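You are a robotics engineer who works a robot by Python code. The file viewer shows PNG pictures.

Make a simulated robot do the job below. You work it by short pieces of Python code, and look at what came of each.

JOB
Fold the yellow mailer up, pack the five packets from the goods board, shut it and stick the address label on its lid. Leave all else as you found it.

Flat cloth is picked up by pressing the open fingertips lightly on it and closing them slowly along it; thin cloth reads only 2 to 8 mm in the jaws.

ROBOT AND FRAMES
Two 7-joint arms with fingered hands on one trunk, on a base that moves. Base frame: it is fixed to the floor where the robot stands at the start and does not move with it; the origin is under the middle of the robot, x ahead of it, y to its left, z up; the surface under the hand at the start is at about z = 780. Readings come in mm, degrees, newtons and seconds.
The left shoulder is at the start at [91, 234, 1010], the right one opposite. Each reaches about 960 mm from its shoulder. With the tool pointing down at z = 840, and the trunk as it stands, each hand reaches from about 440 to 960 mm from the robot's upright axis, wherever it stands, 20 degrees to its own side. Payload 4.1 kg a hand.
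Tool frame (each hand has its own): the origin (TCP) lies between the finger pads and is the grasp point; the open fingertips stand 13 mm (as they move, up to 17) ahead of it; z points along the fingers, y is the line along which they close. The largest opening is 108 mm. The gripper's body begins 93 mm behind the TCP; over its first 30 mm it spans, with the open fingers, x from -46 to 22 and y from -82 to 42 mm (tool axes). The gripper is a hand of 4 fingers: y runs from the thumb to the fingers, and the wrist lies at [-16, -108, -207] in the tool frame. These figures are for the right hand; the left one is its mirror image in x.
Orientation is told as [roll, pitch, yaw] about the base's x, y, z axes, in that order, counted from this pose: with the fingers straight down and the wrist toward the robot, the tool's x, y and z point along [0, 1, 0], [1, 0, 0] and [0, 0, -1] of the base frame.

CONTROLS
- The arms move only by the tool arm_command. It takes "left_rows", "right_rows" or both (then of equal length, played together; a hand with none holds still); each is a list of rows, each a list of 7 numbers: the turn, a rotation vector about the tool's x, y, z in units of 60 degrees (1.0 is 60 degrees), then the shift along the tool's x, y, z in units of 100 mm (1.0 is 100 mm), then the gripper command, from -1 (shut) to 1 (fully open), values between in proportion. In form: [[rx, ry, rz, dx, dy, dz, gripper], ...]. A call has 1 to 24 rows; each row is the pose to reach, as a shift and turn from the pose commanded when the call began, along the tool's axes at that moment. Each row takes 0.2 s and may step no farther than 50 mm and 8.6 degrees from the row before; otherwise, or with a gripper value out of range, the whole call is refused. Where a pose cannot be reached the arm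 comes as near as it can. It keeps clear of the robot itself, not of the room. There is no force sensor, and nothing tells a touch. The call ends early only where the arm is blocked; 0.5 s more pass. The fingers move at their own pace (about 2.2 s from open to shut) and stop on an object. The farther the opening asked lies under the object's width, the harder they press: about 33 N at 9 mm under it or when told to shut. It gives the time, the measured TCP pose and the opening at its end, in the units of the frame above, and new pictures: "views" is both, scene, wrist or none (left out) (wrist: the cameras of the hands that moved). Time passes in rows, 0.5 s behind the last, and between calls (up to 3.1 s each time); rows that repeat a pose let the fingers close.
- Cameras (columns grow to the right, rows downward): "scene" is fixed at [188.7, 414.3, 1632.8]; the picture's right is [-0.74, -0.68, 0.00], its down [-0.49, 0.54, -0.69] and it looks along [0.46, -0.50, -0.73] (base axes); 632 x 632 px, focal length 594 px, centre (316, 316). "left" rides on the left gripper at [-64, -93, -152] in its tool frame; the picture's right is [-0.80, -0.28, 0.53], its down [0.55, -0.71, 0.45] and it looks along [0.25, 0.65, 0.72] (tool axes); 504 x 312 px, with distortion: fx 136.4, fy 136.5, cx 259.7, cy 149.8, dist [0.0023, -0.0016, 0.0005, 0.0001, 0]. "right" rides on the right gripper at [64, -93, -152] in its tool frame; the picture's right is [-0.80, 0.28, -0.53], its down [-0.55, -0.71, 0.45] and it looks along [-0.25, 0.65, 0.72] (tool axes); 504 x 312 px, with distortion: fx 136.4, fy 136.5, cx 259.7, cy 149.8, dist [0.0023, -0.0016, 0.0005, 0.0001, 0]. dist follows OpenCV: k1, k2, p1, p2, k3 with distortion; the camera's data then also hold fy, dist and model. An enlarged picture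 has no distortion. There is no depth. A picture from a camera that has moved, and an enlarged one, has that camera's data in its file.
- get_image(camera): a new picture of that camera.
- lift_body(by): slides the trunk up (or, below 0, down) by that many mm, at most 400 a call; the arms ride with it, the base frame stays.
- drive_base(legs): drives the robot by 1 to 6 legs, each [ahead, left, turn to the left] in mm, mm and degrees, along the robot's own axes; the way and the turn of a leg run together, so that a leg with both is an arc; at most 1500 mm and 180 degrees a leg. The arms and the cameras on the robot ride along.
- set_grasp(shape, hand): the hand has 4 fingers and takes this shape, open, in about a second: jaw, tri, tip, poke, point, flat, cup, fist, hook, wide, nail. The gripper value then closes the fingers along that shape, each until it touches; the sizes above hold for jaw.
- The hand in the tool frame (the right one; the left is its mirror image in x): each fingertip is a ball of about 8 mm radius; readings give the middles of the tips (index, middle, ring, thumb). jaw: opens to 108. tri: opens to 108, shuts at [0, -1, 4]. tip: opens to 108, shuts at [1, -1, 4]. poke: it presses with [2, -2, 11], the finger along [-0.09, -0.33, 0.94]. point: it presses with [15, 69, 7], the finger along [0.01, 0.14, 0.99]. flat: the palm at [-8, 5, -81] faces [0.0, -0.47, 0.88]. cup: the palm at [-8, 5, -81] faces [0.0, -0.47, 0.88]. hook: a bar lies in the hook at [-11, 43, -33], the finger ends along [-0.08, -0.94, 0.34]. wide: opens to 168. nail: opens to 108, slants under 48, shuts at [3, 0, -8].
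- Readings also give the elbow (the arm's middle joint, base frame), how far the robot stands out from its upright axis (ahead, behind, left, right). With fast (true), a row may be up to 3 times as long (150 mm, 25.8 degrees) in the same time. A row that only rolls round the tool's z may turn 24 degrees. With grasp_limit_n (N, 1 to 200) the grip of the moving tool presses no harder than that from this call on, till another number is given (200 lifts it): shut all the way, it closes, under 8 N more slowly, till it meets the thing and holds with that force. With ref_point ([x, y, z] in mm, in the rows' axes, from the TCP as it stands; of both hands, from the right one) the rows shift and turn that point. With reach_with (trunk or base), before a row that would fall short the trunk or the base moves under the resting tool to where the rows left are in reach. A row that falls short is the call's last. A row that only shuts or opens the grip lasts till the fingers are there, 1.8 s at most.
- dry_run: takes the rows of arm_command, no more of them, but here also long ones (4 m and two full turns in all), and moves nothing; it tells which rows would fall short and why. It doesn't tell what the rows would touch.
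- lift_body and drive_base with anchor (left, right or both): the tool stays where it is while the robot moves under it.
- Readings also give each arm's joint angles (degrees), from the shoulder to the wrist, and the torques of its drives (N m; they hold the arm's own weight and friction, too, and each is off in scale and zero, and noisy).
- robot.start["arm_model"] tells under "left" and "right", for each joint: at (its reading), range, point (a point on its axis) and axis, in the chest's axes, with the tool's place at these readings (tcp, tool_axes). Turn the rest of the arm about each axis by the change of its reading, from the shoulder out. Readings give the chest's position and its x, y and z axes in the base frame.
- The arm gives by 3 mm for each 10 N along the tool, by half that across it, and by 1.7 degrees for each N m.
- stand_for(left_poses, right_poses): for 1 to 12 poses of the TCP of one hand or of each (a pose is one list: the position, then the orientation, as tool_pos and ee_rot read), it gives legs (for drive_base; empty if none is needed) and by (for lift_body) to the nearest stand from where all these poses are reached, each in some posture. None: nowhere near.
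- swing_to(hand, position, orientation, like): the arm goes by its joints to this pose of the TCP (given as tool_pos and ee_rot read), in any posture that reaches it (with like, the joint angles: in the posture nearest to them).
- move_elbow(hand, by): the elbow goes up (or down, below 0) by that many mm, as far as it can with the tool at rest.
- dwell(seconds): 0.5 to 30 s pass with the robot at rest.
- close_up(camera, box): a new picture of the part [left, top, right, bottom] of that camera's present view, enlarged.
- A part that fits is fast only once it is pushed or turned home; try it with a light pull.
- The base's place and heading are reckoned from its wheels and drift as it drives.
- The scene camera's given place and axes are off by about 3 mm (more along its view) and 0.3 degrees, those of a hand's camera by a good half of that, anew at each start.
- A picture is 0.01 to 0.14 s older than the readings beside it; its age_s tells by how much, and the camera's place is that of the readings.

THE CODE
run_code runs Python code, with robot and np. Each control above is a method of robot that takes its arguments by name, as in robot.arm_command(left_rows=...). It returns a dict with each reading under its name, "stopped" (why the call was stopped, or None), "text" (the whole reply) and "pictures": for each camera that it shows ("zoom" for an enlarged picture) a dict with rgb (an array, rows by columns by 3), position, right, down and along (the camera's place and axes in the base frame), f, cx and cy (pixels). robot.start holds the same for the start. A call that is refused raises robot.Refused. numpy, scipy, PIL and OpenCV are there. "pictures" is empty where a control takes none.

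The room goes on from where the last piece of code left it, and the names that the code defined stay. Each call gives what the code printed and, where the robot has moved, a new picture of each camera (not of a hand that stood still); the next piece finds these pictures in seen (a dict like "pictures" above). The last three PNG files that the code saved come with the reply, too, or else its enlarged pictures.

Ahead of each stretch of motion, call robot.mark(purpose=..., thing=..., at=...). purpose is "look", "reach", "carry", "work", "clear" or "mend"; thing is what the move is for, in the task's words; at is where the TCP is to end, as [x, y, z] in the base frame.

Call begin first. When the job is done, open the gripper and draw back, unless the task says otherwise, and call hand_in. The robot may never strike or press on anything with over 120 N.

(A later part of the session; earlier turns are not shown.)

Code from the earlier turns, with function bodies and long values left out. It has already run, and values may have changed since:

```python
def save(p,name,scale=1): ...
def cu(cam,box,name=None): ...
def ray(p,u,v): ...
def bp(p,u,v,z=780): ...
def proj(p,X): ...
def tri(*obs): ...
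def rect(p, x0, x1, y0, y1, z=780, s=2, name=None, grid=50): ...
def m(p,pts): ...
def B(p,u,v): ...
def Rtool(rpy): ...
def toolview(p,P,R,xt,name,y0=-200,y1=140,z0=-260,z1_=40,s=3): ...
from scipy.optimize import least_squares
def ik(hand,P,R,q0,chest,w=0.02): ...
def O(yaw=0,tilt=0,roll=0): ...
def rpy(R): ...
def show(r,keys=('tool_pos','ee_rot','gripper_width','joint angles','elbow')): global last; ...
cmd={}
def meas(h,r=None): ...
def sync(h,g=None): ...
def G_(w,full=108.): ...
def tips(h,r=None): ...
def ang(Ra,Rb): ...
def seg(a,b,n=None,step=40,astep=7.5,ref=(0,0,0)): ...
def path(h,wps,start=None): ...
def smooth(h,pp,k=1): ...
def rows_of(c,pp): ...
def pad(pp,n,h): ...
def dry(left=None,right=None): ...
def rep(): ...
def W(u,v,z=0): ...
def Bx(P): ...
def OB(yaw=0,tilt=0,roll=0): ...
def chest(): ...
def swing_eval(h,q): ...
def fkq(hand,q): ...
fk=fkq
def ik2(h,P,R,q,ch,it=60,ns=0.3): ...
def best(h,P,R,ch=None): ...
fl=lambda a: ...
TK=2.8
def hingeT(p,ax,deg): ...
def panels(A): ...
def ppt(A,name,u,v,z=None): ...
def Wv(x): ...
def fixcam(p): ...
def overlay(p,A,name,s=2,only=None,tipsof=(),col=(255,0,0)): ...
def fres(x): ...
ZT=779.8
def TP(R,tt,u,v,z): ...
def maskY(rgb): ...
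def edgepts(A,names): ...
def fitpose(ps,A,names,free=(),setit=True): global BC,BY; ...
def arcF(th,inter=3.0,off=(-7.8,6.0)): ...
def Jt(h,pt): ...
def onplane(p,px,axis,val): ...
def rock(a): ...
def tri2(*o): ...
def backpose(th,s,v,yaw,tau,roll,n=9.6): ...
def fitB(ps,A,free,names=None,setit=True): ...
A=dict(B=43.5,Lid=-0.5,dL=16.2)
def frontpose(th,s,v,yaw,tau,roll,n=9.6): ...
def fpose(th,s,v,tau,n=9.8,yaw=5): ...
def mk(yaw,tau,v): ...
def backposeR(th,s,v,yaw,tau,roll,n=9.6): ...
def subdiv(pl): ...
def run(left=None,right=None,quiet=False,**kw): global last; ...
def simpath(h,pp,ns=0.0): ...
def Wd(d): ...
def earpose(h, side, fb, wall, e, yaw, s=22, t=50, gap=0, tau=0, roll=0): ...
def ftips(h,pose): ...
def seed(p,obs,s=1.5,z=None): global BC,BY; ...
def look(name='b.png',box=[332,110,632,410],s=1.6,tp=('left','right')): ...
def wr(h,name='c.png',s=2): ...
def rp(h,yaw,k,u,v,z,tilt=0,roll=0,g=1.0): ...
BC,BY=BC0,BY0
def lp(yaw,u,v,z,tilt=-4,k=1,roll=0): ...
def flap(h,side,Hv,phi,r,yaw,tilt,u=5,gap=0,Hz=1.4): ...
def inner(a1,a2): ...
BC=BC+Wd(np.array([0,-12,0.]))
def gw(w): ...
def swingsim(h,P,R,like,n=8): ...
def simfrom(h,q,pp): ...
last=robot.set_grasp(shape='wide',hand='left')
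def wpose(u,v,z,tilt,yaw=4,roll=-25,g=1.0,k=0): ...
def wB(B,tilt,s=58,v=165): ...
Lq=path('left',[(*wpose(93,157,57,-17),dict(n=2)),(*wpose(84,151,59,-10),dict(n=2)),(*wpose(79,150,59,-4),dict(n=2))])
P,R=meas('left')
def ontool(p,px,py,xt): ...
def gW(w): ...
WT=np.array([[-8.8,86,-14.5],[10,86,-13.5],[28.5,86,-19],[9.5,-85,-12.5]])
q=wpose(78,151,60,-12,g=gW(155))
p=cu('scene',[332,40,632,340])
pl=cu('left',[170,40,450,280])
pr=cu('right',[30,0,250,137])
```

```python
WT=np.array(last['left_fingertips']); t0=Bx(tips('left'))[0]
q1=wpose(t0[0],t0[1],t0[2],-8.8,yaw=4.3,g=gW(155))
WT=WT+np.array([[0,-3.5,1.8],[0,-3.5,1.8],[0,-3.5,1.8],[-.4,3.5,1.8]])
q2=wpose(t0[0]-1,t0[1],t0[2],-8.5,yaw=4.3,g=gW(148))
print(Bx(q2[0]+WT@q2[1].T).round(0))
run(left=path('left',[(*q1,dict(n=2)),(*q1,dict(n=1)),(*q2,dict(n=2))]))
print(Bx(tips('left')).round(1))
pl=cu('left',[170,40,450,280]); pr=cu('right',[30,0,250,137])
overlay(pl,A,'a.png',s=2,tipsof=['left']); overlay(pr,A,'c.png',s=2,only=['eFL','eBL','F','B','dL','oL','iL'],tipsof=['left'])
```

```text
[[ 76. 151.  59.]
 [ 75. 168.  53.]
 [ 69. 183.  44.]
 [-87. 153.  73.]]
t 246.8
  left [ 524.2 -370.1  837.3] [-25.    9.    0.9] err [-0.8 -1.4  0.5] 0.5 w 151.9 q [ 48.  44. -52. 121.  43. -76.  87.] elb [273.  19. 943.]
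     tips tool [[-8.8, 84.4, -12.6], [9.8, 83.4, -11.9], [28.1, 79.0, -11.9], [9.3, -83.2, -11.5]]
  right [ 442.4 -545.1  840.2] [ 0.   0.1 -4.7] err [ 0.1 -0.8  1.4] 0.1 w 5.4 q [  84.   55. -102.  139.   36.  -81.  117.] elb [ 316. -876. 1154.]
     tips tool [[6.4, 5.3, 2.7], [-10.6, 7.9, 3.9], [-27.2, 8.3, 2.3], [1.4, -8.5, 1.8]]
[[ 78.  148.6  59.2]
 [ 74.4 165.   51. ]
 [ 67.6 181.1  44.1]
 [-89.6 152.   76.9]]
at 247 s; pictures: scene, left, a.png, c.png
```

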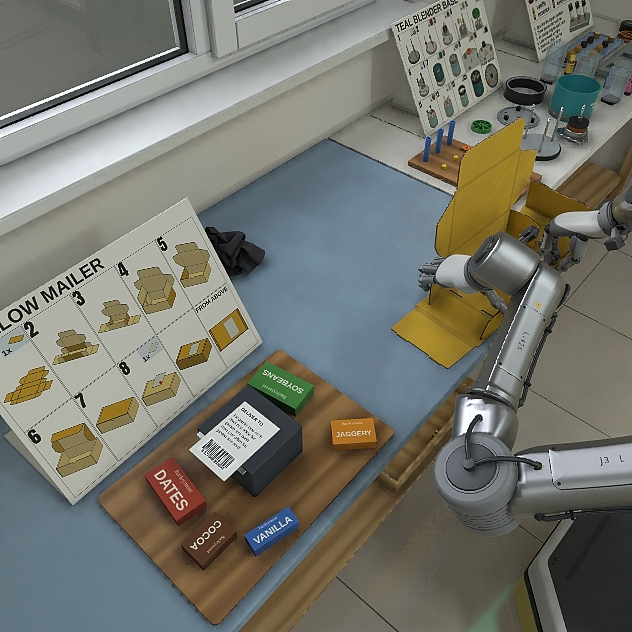

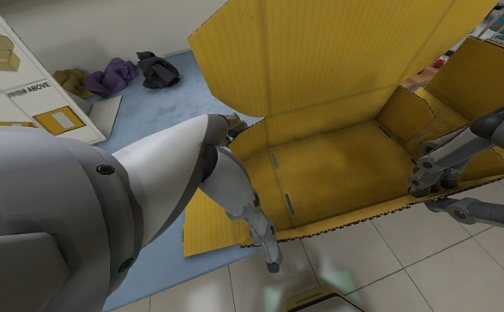

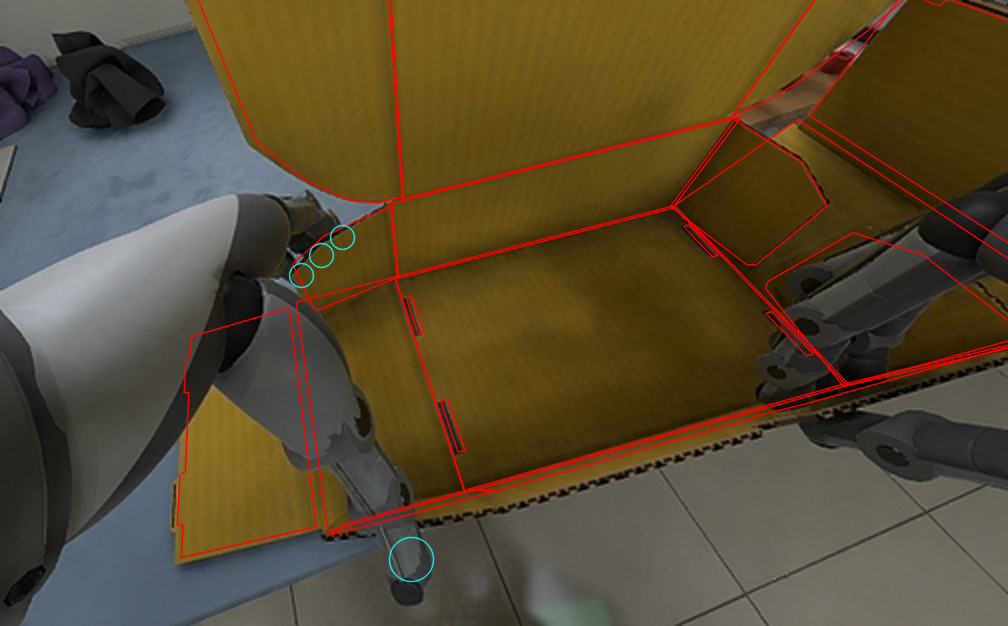

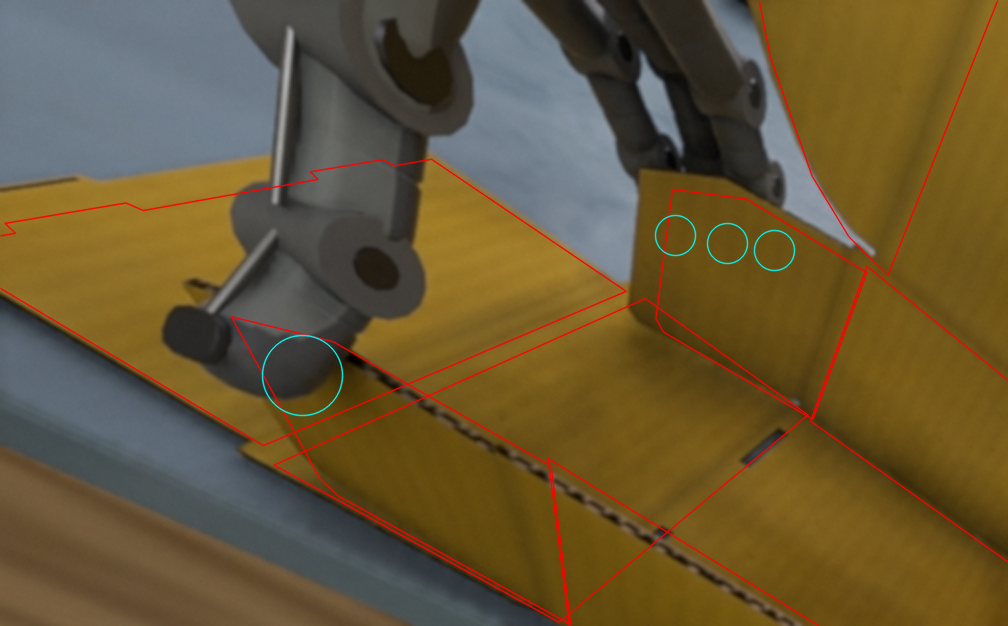

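```python
Pc,Rc,gc=cmd['left']
Rn=OB(4.3,-7.9,-25); Pn=Pc+Rc@np.array([-8.8,83,-12.6])-Rn@np.array([-8.8,80.5,-11.3])
Lp=path('left',[(Pn,Rn,gW(142),dict(n=2))])
run(left=Lp,quiet=True)
Pr,Rr_,_=cmd['right']
robot.mark(purpose='clear',thing='front wall of the mailer',at=W(-85,-40,110).round().tolist())
run(right=path('right',[(Pr,Rr_,gw(26),dict(n=1))]))
print(Bx(tips('left')).round(1))
pl=cu('left',[170,40,450,280]); pr=cu('right',[30,0,250,137])
overlay(pl,A,'a.png',s=2,tipsof=['left']); overlay(pr,A,'c.png',s=2,only=['eFL','eBL','F','B','dL','oL','iL'],tipsof=['left'])
```

```text
t 249.5
  left [ 527.6 -368.5  837.2] [-25.1   8.6   0.9] err [-0.1 -0.4  0.4] 0.7 w 153.3 q [ 48.  44. -52. 120.  43. -75.  87.] elb [279.  19. 948.]
     tips tool [[-9.7, 82.4, -11.6], [9.8, 83.4, -11.9], [28.1, 79.0, -11.9], [9.9, -82.7, -13.0]]
  right [ 442.6 -543.1  838.5] [ 0.   0.2 -4.7] err [ 0.3  1.2 -0.3] 0.2 w 26.6 q [  84.   55. -102.  139.   36.  -81.  117.] elb [ 318. -876. 1155.]
     tips tool [[7.6, 20.1, 4.5], [-10.6, 21.1, 3.9], [-28.3, 21.3, 1.0], [-0.6, -21.1, 2.5]]
[[ 79.3 149.   59.5]
 [ 77.8 166.8  51.5]
 [ 71.  182.9  44.5]
 [-85.9 155.   77.3]]
at 249 s; pictures: scene, right, left, a.png, c.png
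```

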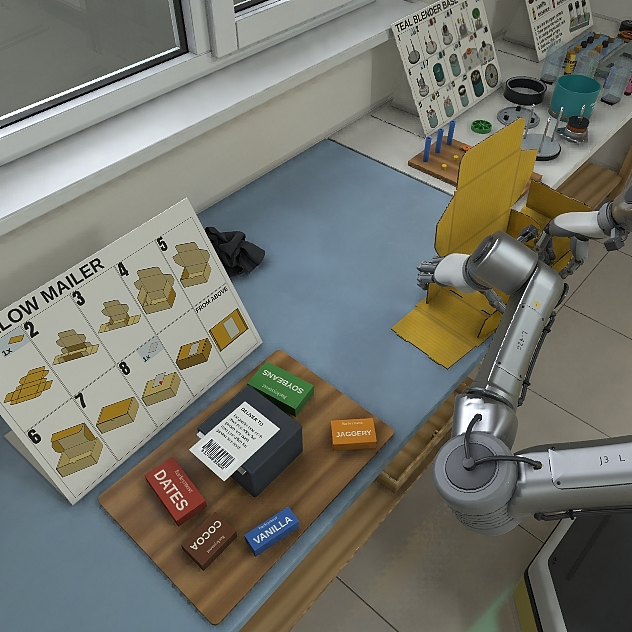

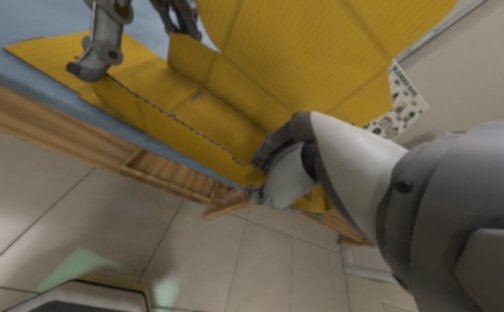

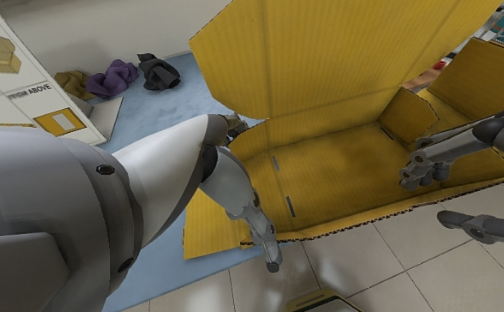

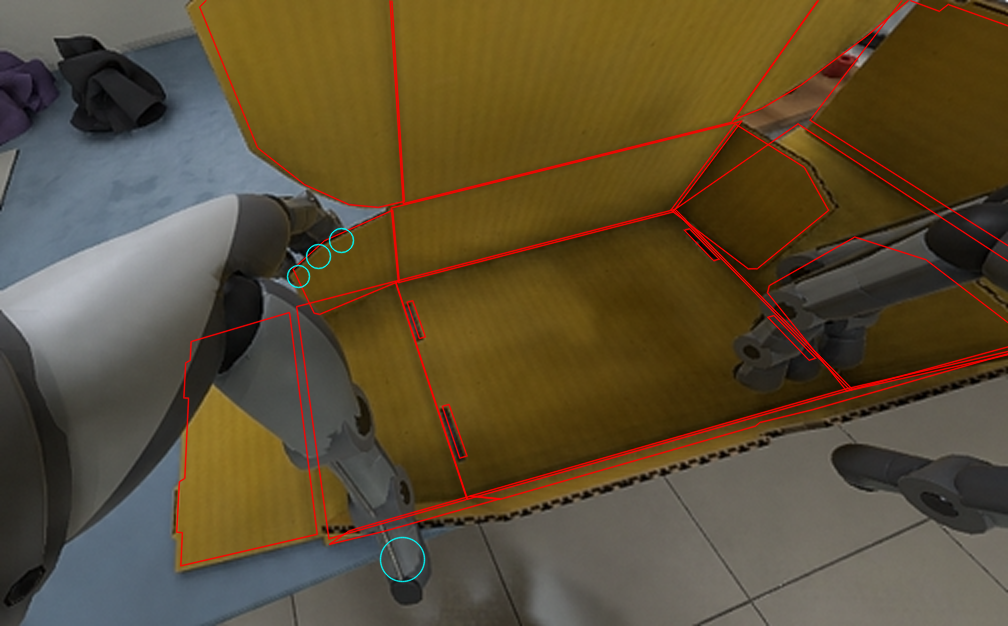

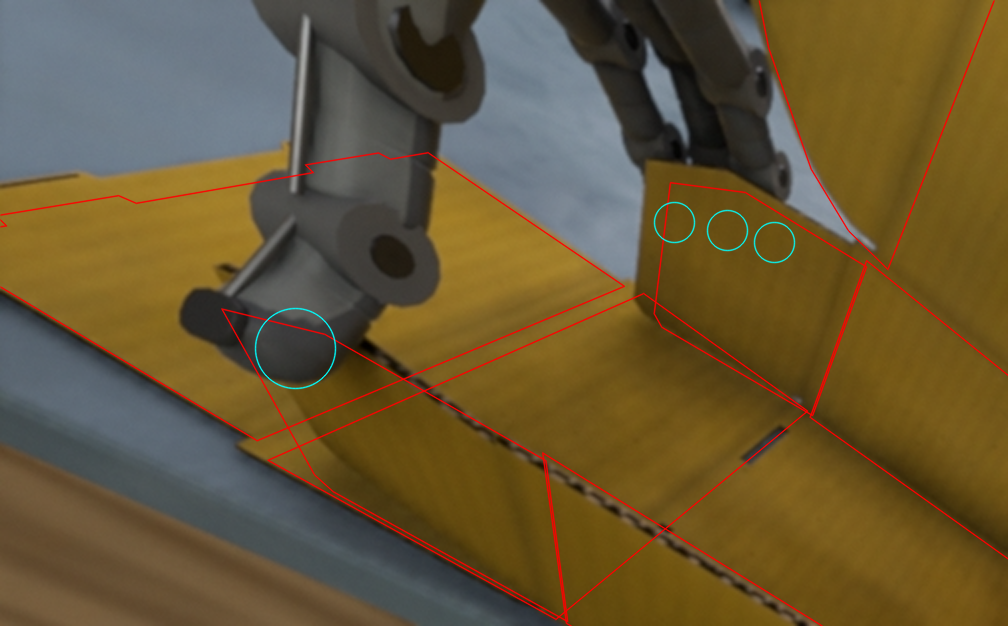

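```python
A.update(F=86,B=85,eFL=10,eBL=14,eFR=82,eBR=82,oR=55,iR=56)
BC=BC+Wd(np.array([0,1.5,0.]))
def jtips(h,w):
    sx=1 if h=='right' else -1
    return np.array([[9*sx,w/2+7.3,4],[-10*sx,w/2+7.6,4],[-28*sx,w/2+7.6,0],[sx*(1-8*w/108),-w/2-7.8,2.5]])
def rollpose(h,side,tv,tz,tilt,w,u=-8,yaw=90):
    R=OB(-side*yaw,tilt); T=jtips(h,max(w,0)); return [TP(R,T[3],u,side*tv,tz),R,gw(w)]
def show(h,q): return Bx(q[0]+jtips(h,(q[2]+1)*54)@q[1].T).round(0).tolist()
S=[rollpose('right',-1,*x) for x in ((186,135,45,108),(186,56,45,108),(150,54,45,108),(128,58,45,104),(127,58,45,72),(127,58,26,63),(127,52,8,53),(127,46,-4,36),(127,44,-8,12))]
for q_ in S: print(q_[0].round(0),show('right',q_))
Lift=path('right',[(W(-84,-37,95),OB(0,-8),gw(30)),(W(-100,-45,140),OB(3,-17),gw(50))]); qs=simpath('right',Lift)[-1][:7]; print(qs)
def swingsim2(h,q0,P,R,like,n=10,w=108):
    q,e,mg,pts=ik2(h,P,R,like,chest(),it=40,ns=0.05); print('q',q.round(0),round(float(e),1),round(float(mg),1),'elb',pts[3].round(0))
    for t in np.linspace(0,1,n+1):
        p,r,pts,ax=fk(h,q0+(q-q0)*t); X=Bx(p+chest()+jtips(h,w)@r.T); print(round(t,2),'fing',X[1].round(0),'th',X[3].round(0),'wr',Bx(pts[5]+chest()).round(0))
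    return q
q=swingsim2('right',qs,S[0][0],S[0][1],[28,46,-11,95,126,-71,-64],w=50)
print(simfrom('right',q,S))
q=swingsim2('right',qs,S[0][0],S[0][1],[50,70,-70,100,-20,50,80],w=50)
print(simfrom('right',q,S))
```

```text
[ 500. -657.  960.] [[-24.0, -98.0, 221.0], [-5.0, -98.0, 221.0], [13.0, -101.0, 224.0], [-8.0, -186.0, 135.0]]
[ 500. -657.  881.] [[-24.0, -98.0, 142.0], [-5.0, -98.0, 142.0], [13.0, -101.0, 145.0], [-8.0, -186.0, 56.0]]
[ 502. -621.  879.] [[-24.0, -62.0, 140.0], [-5.0, -62.0, 140.0], [13.0, -65.0, 143.0], [-8.0, -150.0, 54.0]]
[ 504. -600.  882.] [[-24.0, -43.0, 141.0], [-5.0, -43.0, 141.0], [13.0, -45.0, 144.0], [-8.0, -128.0, 58.0]]
[ 505. -611.  871.] [[-21.0, -64.0, 119.0], [-2.0, -64.0, 119.0], [16.0, -67.0, 122.0], [-8.0, -127.0, 58.0]]
[ 506. -606.  857.] [[-21.0, -56.0, 91.0], [-2.0, -56.0, 91.0], [16.0, -58.0, 95.0], [-8.0, -127.0, 58.0]]
[ 507. -606.  839.] [[-20.0, -59.0, 60.0], [-1.0, -59.0, 60.0], [17.0, -60.0, 64.0], [-8.0, -127.0, 52.0]]
[ 508. -614.  826.] [[-19.0, -76.0, 41.0], [0.0, -76.0, 41.0], [18.0, -76.0, 45.0], [-8.0, -127.0, 46.0]]
[ 509. -626.  824.] [[-17.0, -100.0, 39.0], [2.0, -100.0, 39.0], [20.0, -100.0, 43.0], [-8.0, -127.0, 44.0]]
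[ 97.  64. -94. 138.  73. -72.  99.]
q [ 30.  53.  -4.  99. 131. -74. -56.] 0.0 33.1 elb [ 182. -948.  933.]
0.0 fing [-68. -57. 127.] th [-131.  -52.  148.] wr [-140.  -66.  370.]
0.1 fing [-68. -40. 123.] th [-129.  -47.  148.] wr [-118.  -66.  370.]
0.2 fing [-69. -25. 121.] th [-124.  -44.  150.] wr [-94. -71. 369.]
0.3 fing [-68. -13. 124.] th [-118.  -44.  152.] wr [-72. -84. 367.]
0.4 fing [-66.  -5. 129.] th [-108.  -48.  155.] wr [ -49. -104.  362.]
0.5 fing [-61.  -3. 138.] th [-96. -55. 156.] wr [ -28. -131.  355.]
0.6 fing [-53.  -7. 149.] th [-82. -66. 156.] wr [ -11. -166.  343.]
0.7 fing [-43. -20. 162.] th [-66. -81. 156.] wr [   3. -208.  326.]
0.8 fing [-31. -41. 175.] th [ -48. -102.  155.] wr [  11. -256.  305.]
0.9 fing [-17. -74. 189.] th [ -30. -129.  155.] wr [  11. -309.  279.]
1.0 fing [  -5. -118.  201.] th [ -12. -165.  156.] wr [   1. -367.  250.]
[[  30.   53.   -4.   99.  131.  -74.  -56.    0.  182. -948.  933.]
 [  26.   49.   -6.   95.  128.  -75.  -64.    0.  168. -933.  899.]
 [  27.   47.   -9.   98.  125.  -71.  -62.    0.  176. -922.  892.]
 [  27.   46.  -10.   99.  124.  -69.  -60.    0.  182. -916.  889.]
 [  27.   46.  -10.   97.  124.  -71.  -62.    0.  179. -916.  887.]
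 [  34.   52.  -21.  104.  111.  -68.  -50.    0.  204. -934.  934.]
 [  42.   54.  -33.  109.   98.  -71.  -38.    0.  234. -932.  970.]
 [  47.   54.  -40.  110.   91.  -76.  -32.    0.  254. -922.  987.]
 [  48.   54.  -42.  109.   89.  -78.  -31.    0.  258. -922.  994.]]
q [ 47.  74. -62.  89.  -6.  60.  76.] 0.0 54.5 elb [ 187. -994. 1064.]
0.0 fing [-68. -57. 127.] th [-131.  -52.  148.] wr [-140.  -66.  370.]
0.1 fing [-23. -10. 142.] th [-86. -13. 158.] wr [-112.  -80.  369.]
0.2 fing [ 20.  22. 170.] th [-45.  11. 176.] wr [ -86. -100.  365.]
0.3 fing [ 55.  38. 203.] th [ -9.  22. 198.] wr [ -63. -124.  358.]
0.4 fing [ 79.  40. 235.] th [ 19.  19. 218.] wr [ -42. -152.  349.]
0.5 fing [ 91.  30. 260.] th [ 37.   5. 233.] wr [ -25. -182.  337.]
0.6 fing [ 91.  11. 275.] th [ 44. -17. 238.] wr [ -12. -216.  323.]
0.7 fing [ 79. -13. 276.] th [ 42. -46. 232.] wr [  -2. -251.  307.]
0.8 fing [ 59. -43. 263.] th [ 32. -80. 216.] wr [   3. -289.  289.]
0.9 fing [ 30. -77. 237.] th [  13. -120.  189.] wr [   4. -327.  270.]
1.0 fing [  -5. -118.  201.] th [ -12. -165.  156.] wr [   1. -367.  250.]
[[  47.   74.  -62.   89.   -6.   60.   76.    0.  187. -994. 1064.]
 [  43.   69.  -63.   84.   -7.   61.   69.    0.  190. -983. 1023.]
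 [  44.   66.  -64.   87.   -8.   57.   70.    0.  201. -974. 1015.]
 [  45.   65.  -64.   88.   -9.   54.   71.    0.  208. -969. 1012.]
 [  44.   65.  -64.   86.   -9.   56.   69.    0.  207. -968. 1008.]
 [  57.   68.  -76.   89.  -23.   48.   83.    0.  232. -966. 1066.]
 [  71.   67.  -89.   90.  -38.   45.  100.    0.  264. -944. 1119.]
 [  80.   64.  -98.   89.  -48.   46.  111.    0.  287. -921. 1151.]
 [  82.   64. -100.   89.  -51.   47.  114.    0.  290. -916. 1161.]]
at 249 s; pictures: none, as the robot has not moved
```

```python
Lift=path('right',[(W(-82,-37,92),OB(0,-8),gw(32),dict(n=2)),(W(-100,-45,145),OB(3,-17),1.0,dict(n=2))])
robot.mark(purpose='reach',thing='right side wall: roll it over',at=S[1][0].round().tolist())
run(right=Lift,quiet=True)
q0=rollpose('right',-1,186,165,45,108)
q=swingsim2('right',np.array(last['right_joint angles'],float),q0[0],q0[1],[30,53,-4,99,131,-74,-56],w=108)
```

```text
q [ 32.  53.  -2. 100. 131. -74. -52.] 0.0 33.0 elb [ 189. -950.  943.]
0.0 fing [-37. -44. 122.] th [-154.  -49.  159.] wr [-138.  -58.  373.]
0.1 fing [-39. -22. 118.] th [-150.  -49.  163.] wr [-116.  -59.  375.]
0.2 fing [-41.  -2. 118.] th [-143.  -51.  168.] wr [-93. -66. 377.]
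0.3 fing [-44.  13. 124.] th [-133.  -56.  172.] wr [-71. -79. 377.]
0.4 fing [-45.  24. 134.] th [-120.  -65.  175.] wr [ -49. -100.  375.]
0.5 fing [-43.  29. 149.] th [-104.  -76.  175.] wr [ -29. -129.  369.]
0.6 fing [-39.  25. 168.] th [-86. -89. 173.] wr [ -12. -164.  360.]
0.7 fing [-32.  11. 189.] th [ -67. -106.  170.] wr [   2. -207.  346.]
0.8 fing [-23. -14. 211.] th [ -47. -126.  166.] wr [   9. -255.  328.]
0.9 fing [-13. -50. 232.] th [ -27. -152.  164.] wr [  10. -309.  306.]
1.0 fing [ -5. -98. 251.] th [  -8. -186.  165.] wr [   1. -367.  280.]
at 251 s; pictures: scene, right
```

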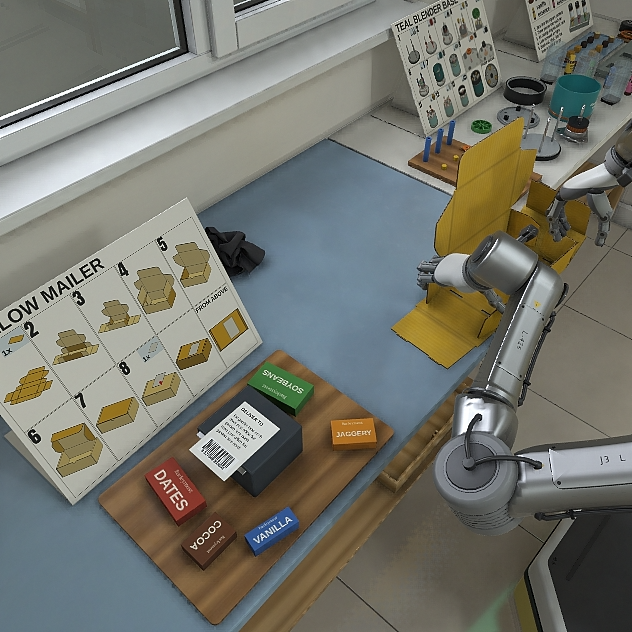

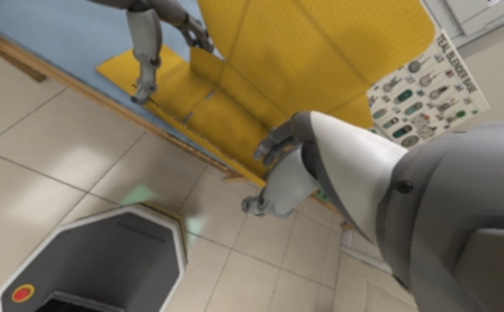

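```python
last=robot.swing_to(hand='right',position=q0[0].tolist(),orientation=list(map(float,rpy(q0[1]))),like=q.tolist()); print(last['stopped']); cmd['right']=list(q0); rep()
pr=cu('right',[130,40,370,280]); overlay(pr,A,'c.png',s=2,tipsof=['right'])
pl=cu('left',[300,30,504,230]); overlay(pl,A,'a.png',s=2,tipsof=['right'])
p=cu('scene',[472,130,632,290]); overlay(p,A,'b.png',s=1.6,tipsof=['right'])
```

```text
None
t 255.6
  left [ 527.8 -369.5  837.5] [-25.    8.2   0.9] err [ 0.1 -1.4  0.7] 0.3 w 149.6 q [ 48.  44. -52. 120.  42. -75.  87.] elb [276.  22. 950.]
     tips tool [[-10.4, 80.7, -9.7], [10.6, 81.3, -8.8], [26.3, 77.0, -8.9], [9.4, -80.9, -8.7]]
  right [ 500.1 -657.6  990.4] [  0.  -45.   86.7] err [ 0.2 -1.   0.1] 0.1 w 105.5 q [ 38.  65. -20.  97. 146. -65. -64.] elb [ 179. -985. 1017.]
     tips tool [[9.3, 61.5, 3.5], [-9.7, 60.2, 4.0], [-28.0, 61.5, -0.3], [-7.5, -60.7, 1.2]]
at 256 s; pictures: scene, right, left, c.png, a.png, b.png
```

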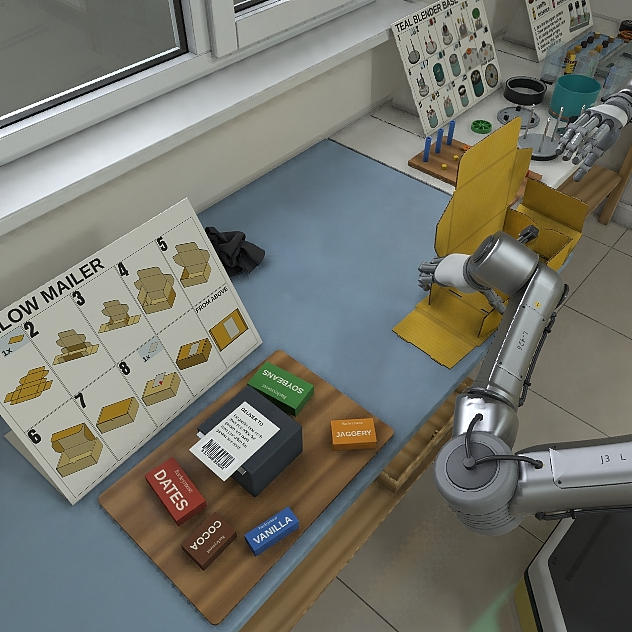

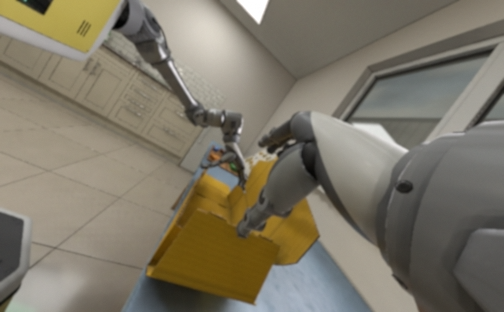

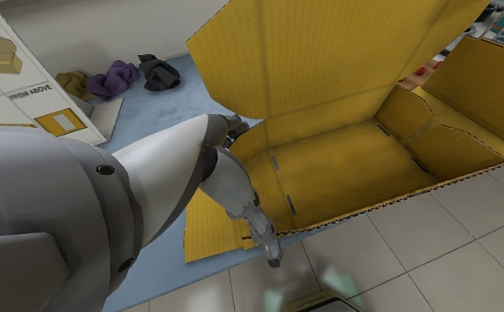

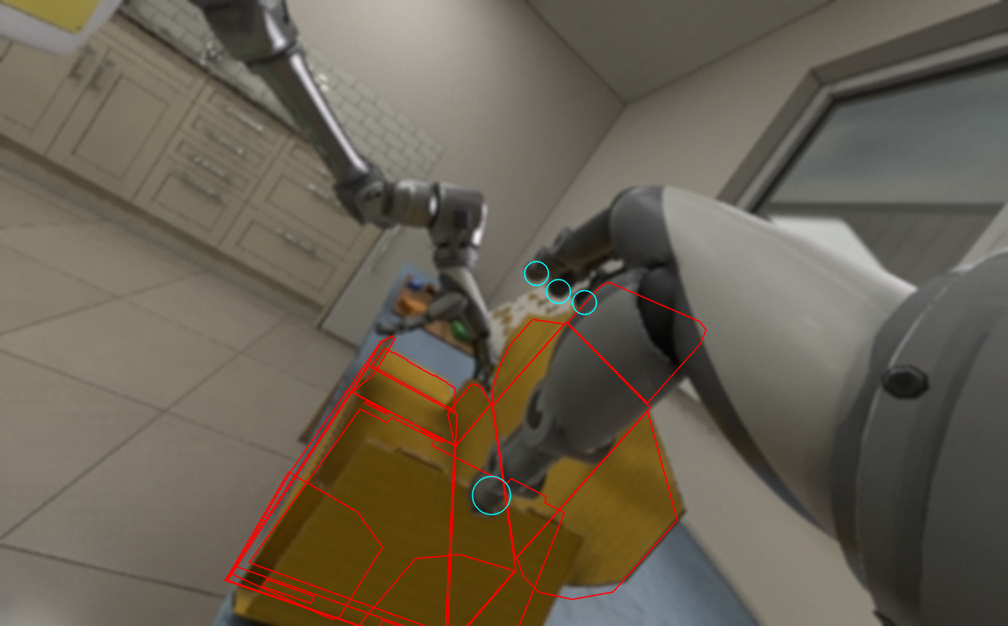

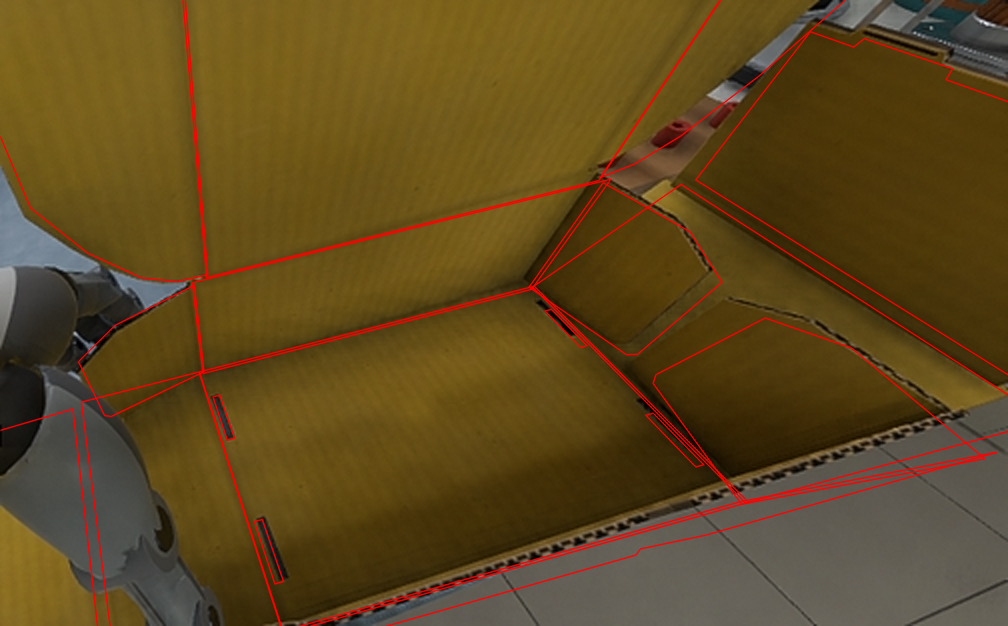

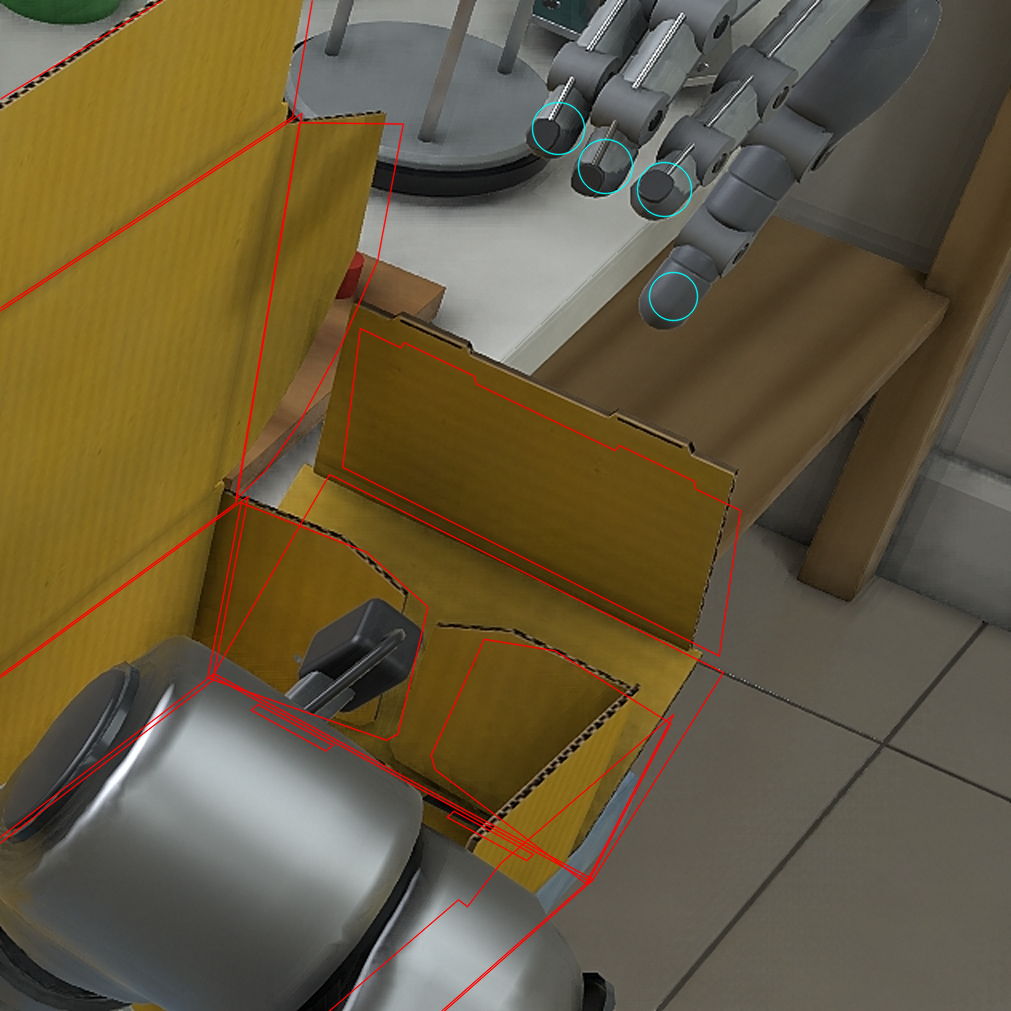

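```python
def fitpts(obs,A,free=(),setit=True,fixpose=False):
    global BC,BY
    def f(x):
        AA=dict(A); AA.update(zip(free,x[3:])); Pn=panels(AA); c,s=np.cos(np.radians(x[2])),np.sin(np.radians(x[2])); o=[]
        for p,k,ab,px,sc in obs:
            p=fixcam(p); E=(Pn[k][0]@np.array([ab[0],ab[1],ab[2] if len(ab)>2 else TK/2,1]))[:3]
            X=np.array([x[0]+c*E[0]-s*E[1],x[1]+s*E[0]+c*E[1],ZT+E[2]]); d=(X-p['position'])@p['along']
            o.append((proj(p,X)-np.array(px)/sc)*d/p['f'])
        o=np.concatenate(o)
        return np.r_[o,(x[:3]-x0[:3])*(10 if fixpose else .02),(x[3:]-x0[3:])*.02]
    x0=np.r_[BC[:2],BY,[A.get(k,0) for k in free]]
    r=least_squares(f,x0,loss='soft_l1',f_scale=1.5); x=r.x
    print('pose',x[:3].round(2),dict(zip(free,x[3:].round(1).tolist()))); print(r.fun[:2*len(obs)].reshape(-1,2).round(1).tolist())
    if setit: BC=np.array([x[0],x[1],0]); BY=x[2]; A.update(zip(free,x[3:]))
obs=[(pl,'base',(54.5,111.5,2.8),(215,397),2),(pl,'base',(24,111.5,2.8),(229,439),2),(pl,'base',(-24,111.5,2.8),(259,519),2),(pl,'base',(-54.5,111.5,2.8),(278,581),2),
(pl,'base',(54.5,-111.5,2.8),(540,302),2),(pl,'base',(24,-111.5,2.8),(574,336),2),(pl,'base',(-24,-111.5,2.8),(640,402),2),
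(pl,'F',(-152,-115),(962,414),2),(p,'F',(-152,-115),(636,689),1.6),(p,'eFR',(-133.7,-184),(438,624),1.6),(pl,'eFR',(-133.7,-184),(727,298),2),
(p,'eBR',(133.7,-184),(406,594),1.6),(pl,'eBR',(133.7,-184),(713,271),2),(p,'B',(152,-115),(222,488),1.6),(p,'dR',(265.3,-175.2),(384,113),1.6),(p,'Lid',(296,-107.4),(286,117),1.6),
(p,'oR',(75,-196),(305,465),1.6),(p,'oR',(-75,-196),(701,654),1.6),(p,'iR',(68.3,-278),(356,303),1.6),(p,'iR',(-68.3,-278),(737,472),1.6),(pr,'iR',(68.3,-278),(583,538),2),(pr,'iR',(-68.3,-278),(367,443),2)]
fitpts(obs,A,['F','B','eFR','eBR','oR','iR'])
overlay(pl,A,'a.png',s=2); overlay(p,A,'b.png',s=1.6)
```

```text
pose [ 527.8 -514.8   -1.1] {'F': 90.3, 'B': 86.7, 'eFR': 82.9, 'eBR': 79.3, 'oR': 50.2, 'iR': 54.3}
[[-0.6, -0.6], [0.9, -0.1], [1.1, -0.0], [3.3, -0.3], [-2.4, -1.0], [-1.1, -0.5], [-0.7, -1.4], [-1.9, -0.1], [1.8, 0.1], [2.5, 2.1], [-0.1, 2.0], [2.2, -0.0], [-0.9, -0.3], [0.7, 0.2], [-1.2, 1.5], [0.6, -1.9], [0.2, 0.6], [0.7, 0.3], [-0.4, -0.4], [0.6, 0.4], [-0.1, 0.5], [0.1, -1.0]]
at 256 s; pictures: a.png, b.png
```

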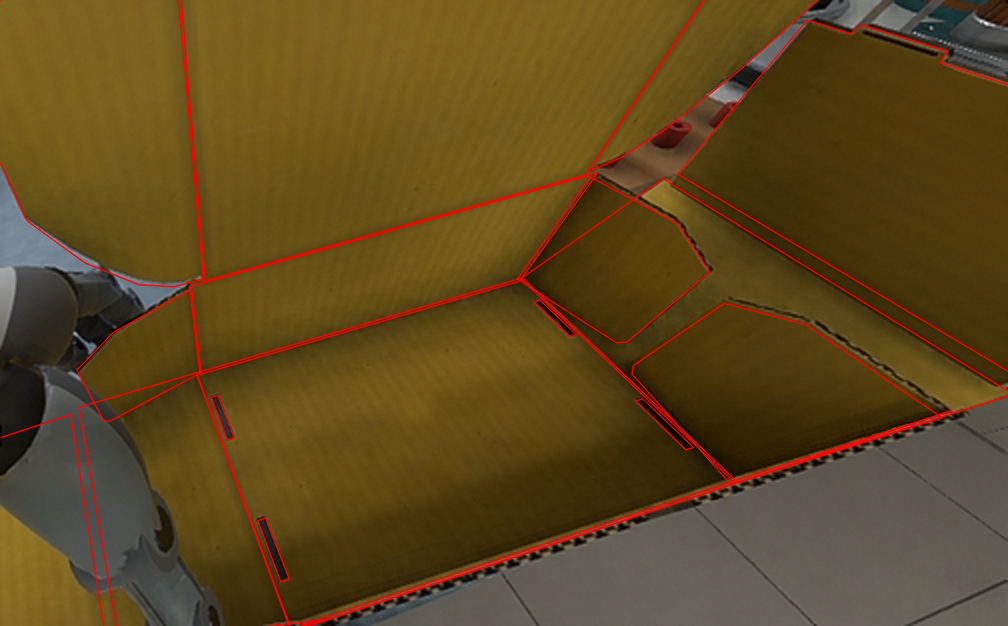

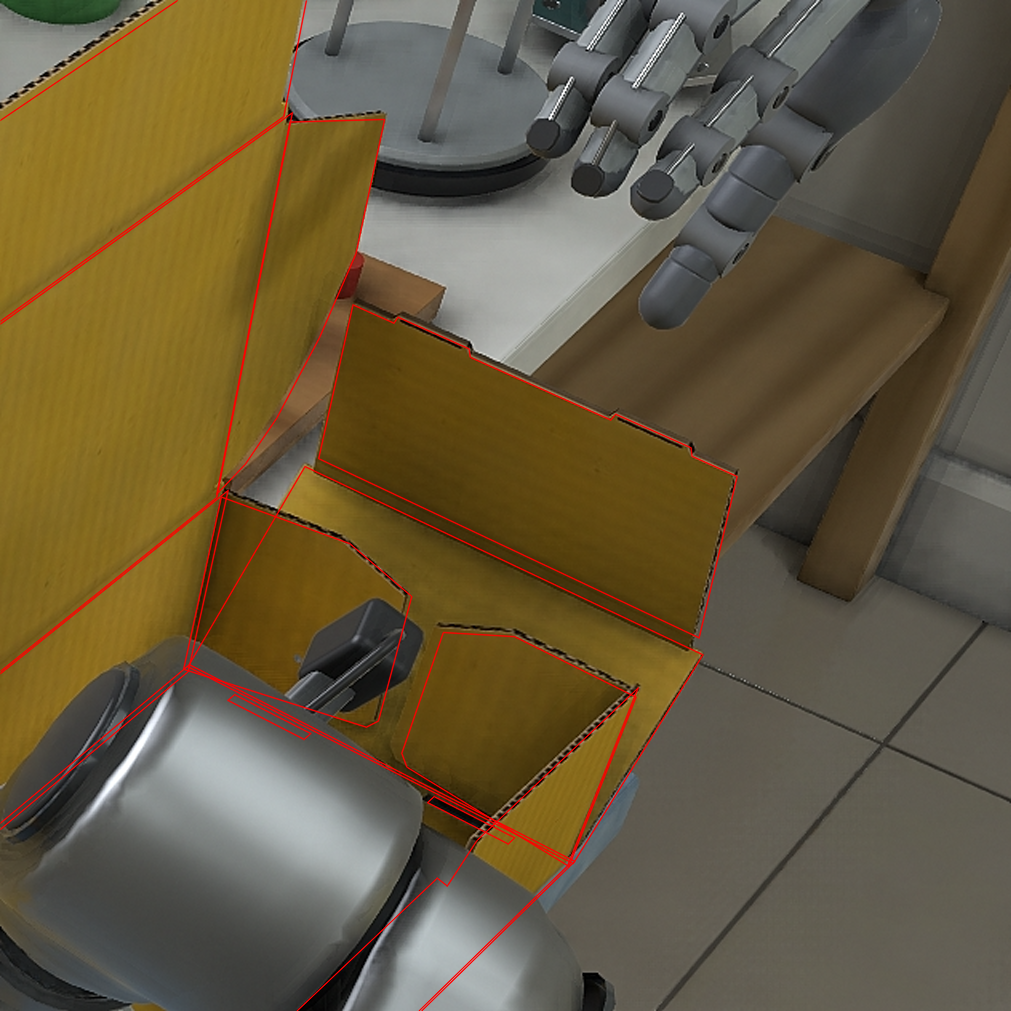

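```python
BY=-1.4
wps=[rollpose('right',-1,191,110,45,108,u=-4),rollpose('right',-1,190,60,45,108,u=-4)]
Rp=path('right',[tuple(w) for w in wps])
Rq=path('right',[(*rollpose('right',-1,172,48,45,108,u=-4),dict(n=1)),(*rollpose('right',-1,148,54,45,108,u=-4),dict(n=2)),(*rollpose('right',-1,128,58,45,104,u=-4),dict(n=2))],start=Rp[-1])
Pc,Rc,_=cmd['left']
run(right=Rp,left=[[Pc,Rc,gW(147.5)]],quiet=True)
robot.mark(purpose='work',thing='right side wall: stand it up and roll the inner panel over',at=rollpose('right',-1,127,44,-8,12)[0].round().tolist())
run(right=Rq)
print(Bx(tips('right')).round(0))
A.update(oR=89,eFR=89,eBR=89)
pl=cu('left',[300,30,504,230]); overlay(pl,A,'a.png',s=2,tipsof=['right'])
p=cu('scene',[472,130,632,290]); overlay(p,A,'b.png',s=1.6,tipsof=['right'])
pr=cu('right',[130,40,370,280]); overlay(pr,A,'c.png',s=2,tipsof=['right'])
```

```text
t 258.5
  left [ 527.8 -369.4  837.5] [-25.1   8.2   1. ] err [ 0.1 -1.3  0.7] 0.3 w 148.4 q [ 48.  44. -52. 120.  42. -75.  87.] elb [277.  20. 948.]
     tips tool [[-9.9, 80.2, -8.3], [10.6, 81.3, -8.8], [26.3, 77.0, -8.9], [9.4, -80.9, -8.7]]
  right [ 513.6 -600.9  882.5] [  0.1 -45.1  88.5] err [-1.3  1.1  0.6] 0.1 w 105.1 q [ 37.  54. -26.  93. 139. -63. -71.] elb [ 201. -944.  955.]
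     tips tool [[9.0, 59.4, 3.7], [-10.0, 60.3, 4.0], [-27.5, 60.6, -0.5], [-6.9, -60.6, 2.1]]
[[ -21.  -42.  142.]
 [  -2.  -41.  143.]
 [  16.  -44.  146.]
 [  -5. -128.   58.]]
at 258 s; pictures: scene, right, a.png, b.png, c.png
```

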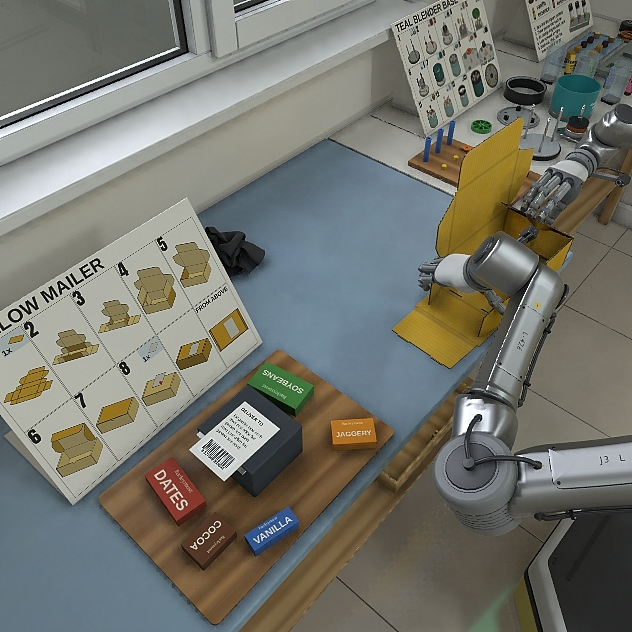

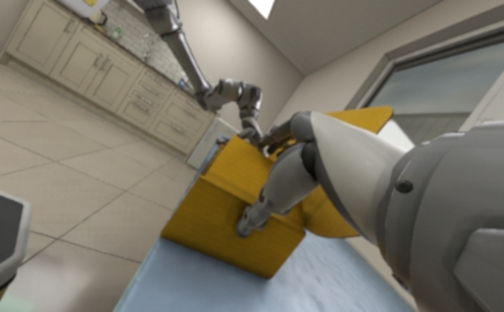

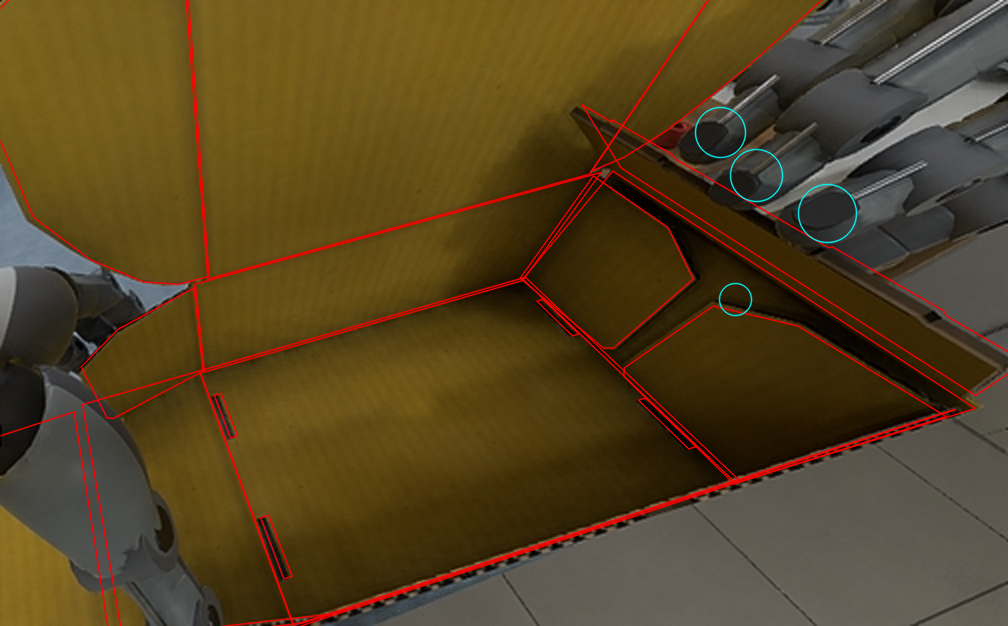

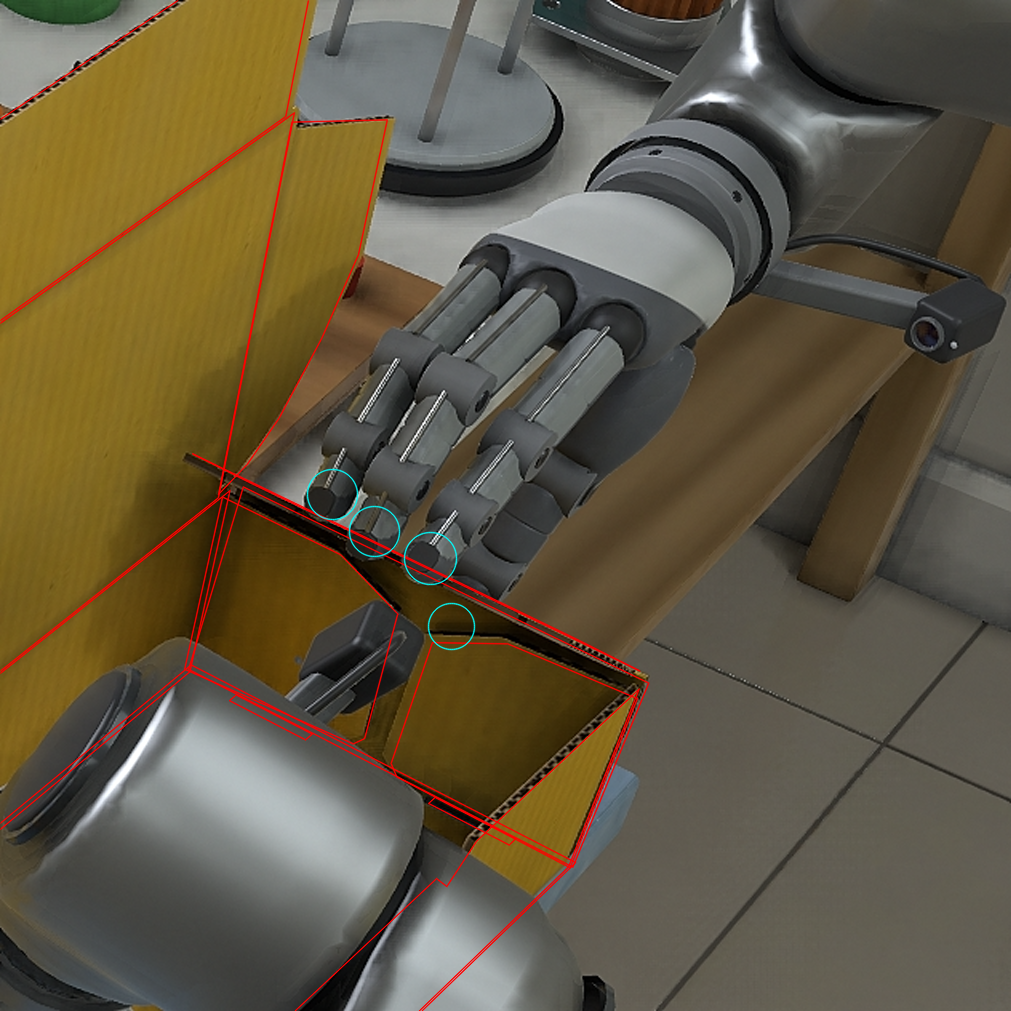

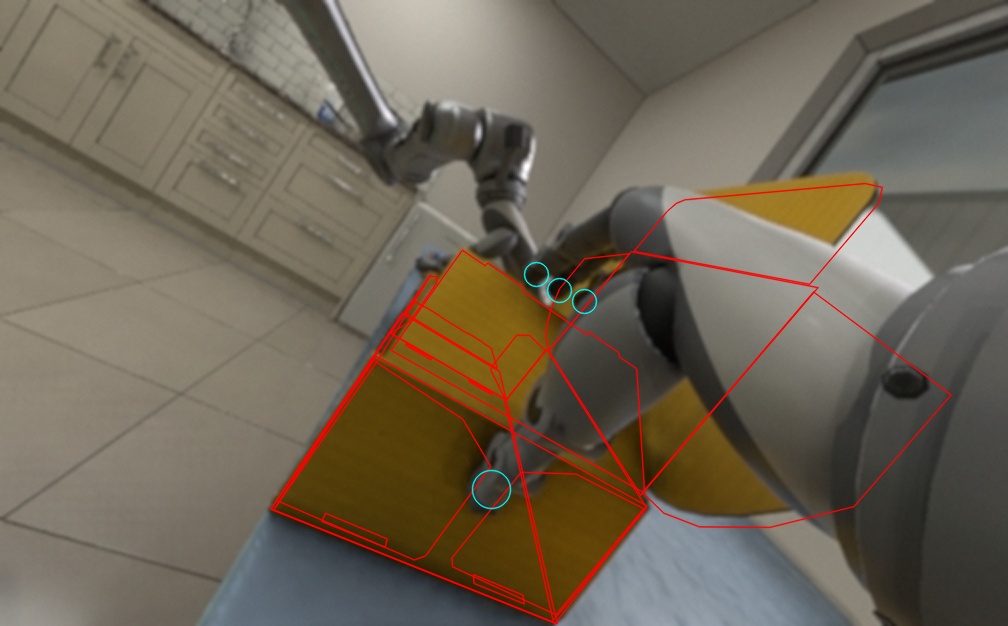

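```python
rr=lambda *a:rollpose('right',-1,*a,u=-4)
Rq=path('right',[(*rr(128,58,52,80),dict(n=3)),(*rr(127.5,58,42,62),dict(n=2)),(*rr(127.5,58,24,56),dict(n=3)),(*rr(127.5,55,6,48),dict(n=3))])
run(right=Rq,grasp_limit_n=20)
print(Bx(tips('right')).round(0))
A.update(iR=122)
pl=cu('left',[300,30,504,230]); overlay(pl,A,'a.png',s=2,tipsof=['right'])
p=cu('scene',[472,130,632,290]); overlay(p,A,'b.png',s=1.6,tipsof=['right'])
pr=cu('right',[130,40,370,280]); overlay(pr,A,'c.png',s=2,tipsof=['right'])
```

```text
t 261.2
  left [ 528.2 -369.3  836.6] [-25.1   8.    0.9] err [ 0.5 -1.2 -0.2] 0.1 w 142.0 q [ 48.  44. -52. 120.  42. -75.  87.] elb [276.  22. 946.]
     tips tool [[-9.5, 79.4, -8.7], [10.7, 79.8, -8.9], [26.3, 77.0, -8.9], [8.5, -75.0, -5.2]]
  right [ 517.5 -610.3  840.6] [-0.1 -6.1 88.6] err [-1.4  0.4 -0. ] 0.1 w 53.0 q [ 55.  60. -50. 105. 108. -62. -44.] elb [ 249. -942. 1045.]
     tips tool [[7.8, 32.9, 3.8], [-10.3, 35.8, 2.8], [-27.5, 35.2, 0.1], [-1.9, -29.7, 2.7]]
[[ -16.  -63.   61.]
 [   2.  -60.   62.]
 [  20.  -61.   64.]
 [  -6. -125.   55.]]
at 262 s; pictures: scene, right, left, a.png, b.png, c.png
```

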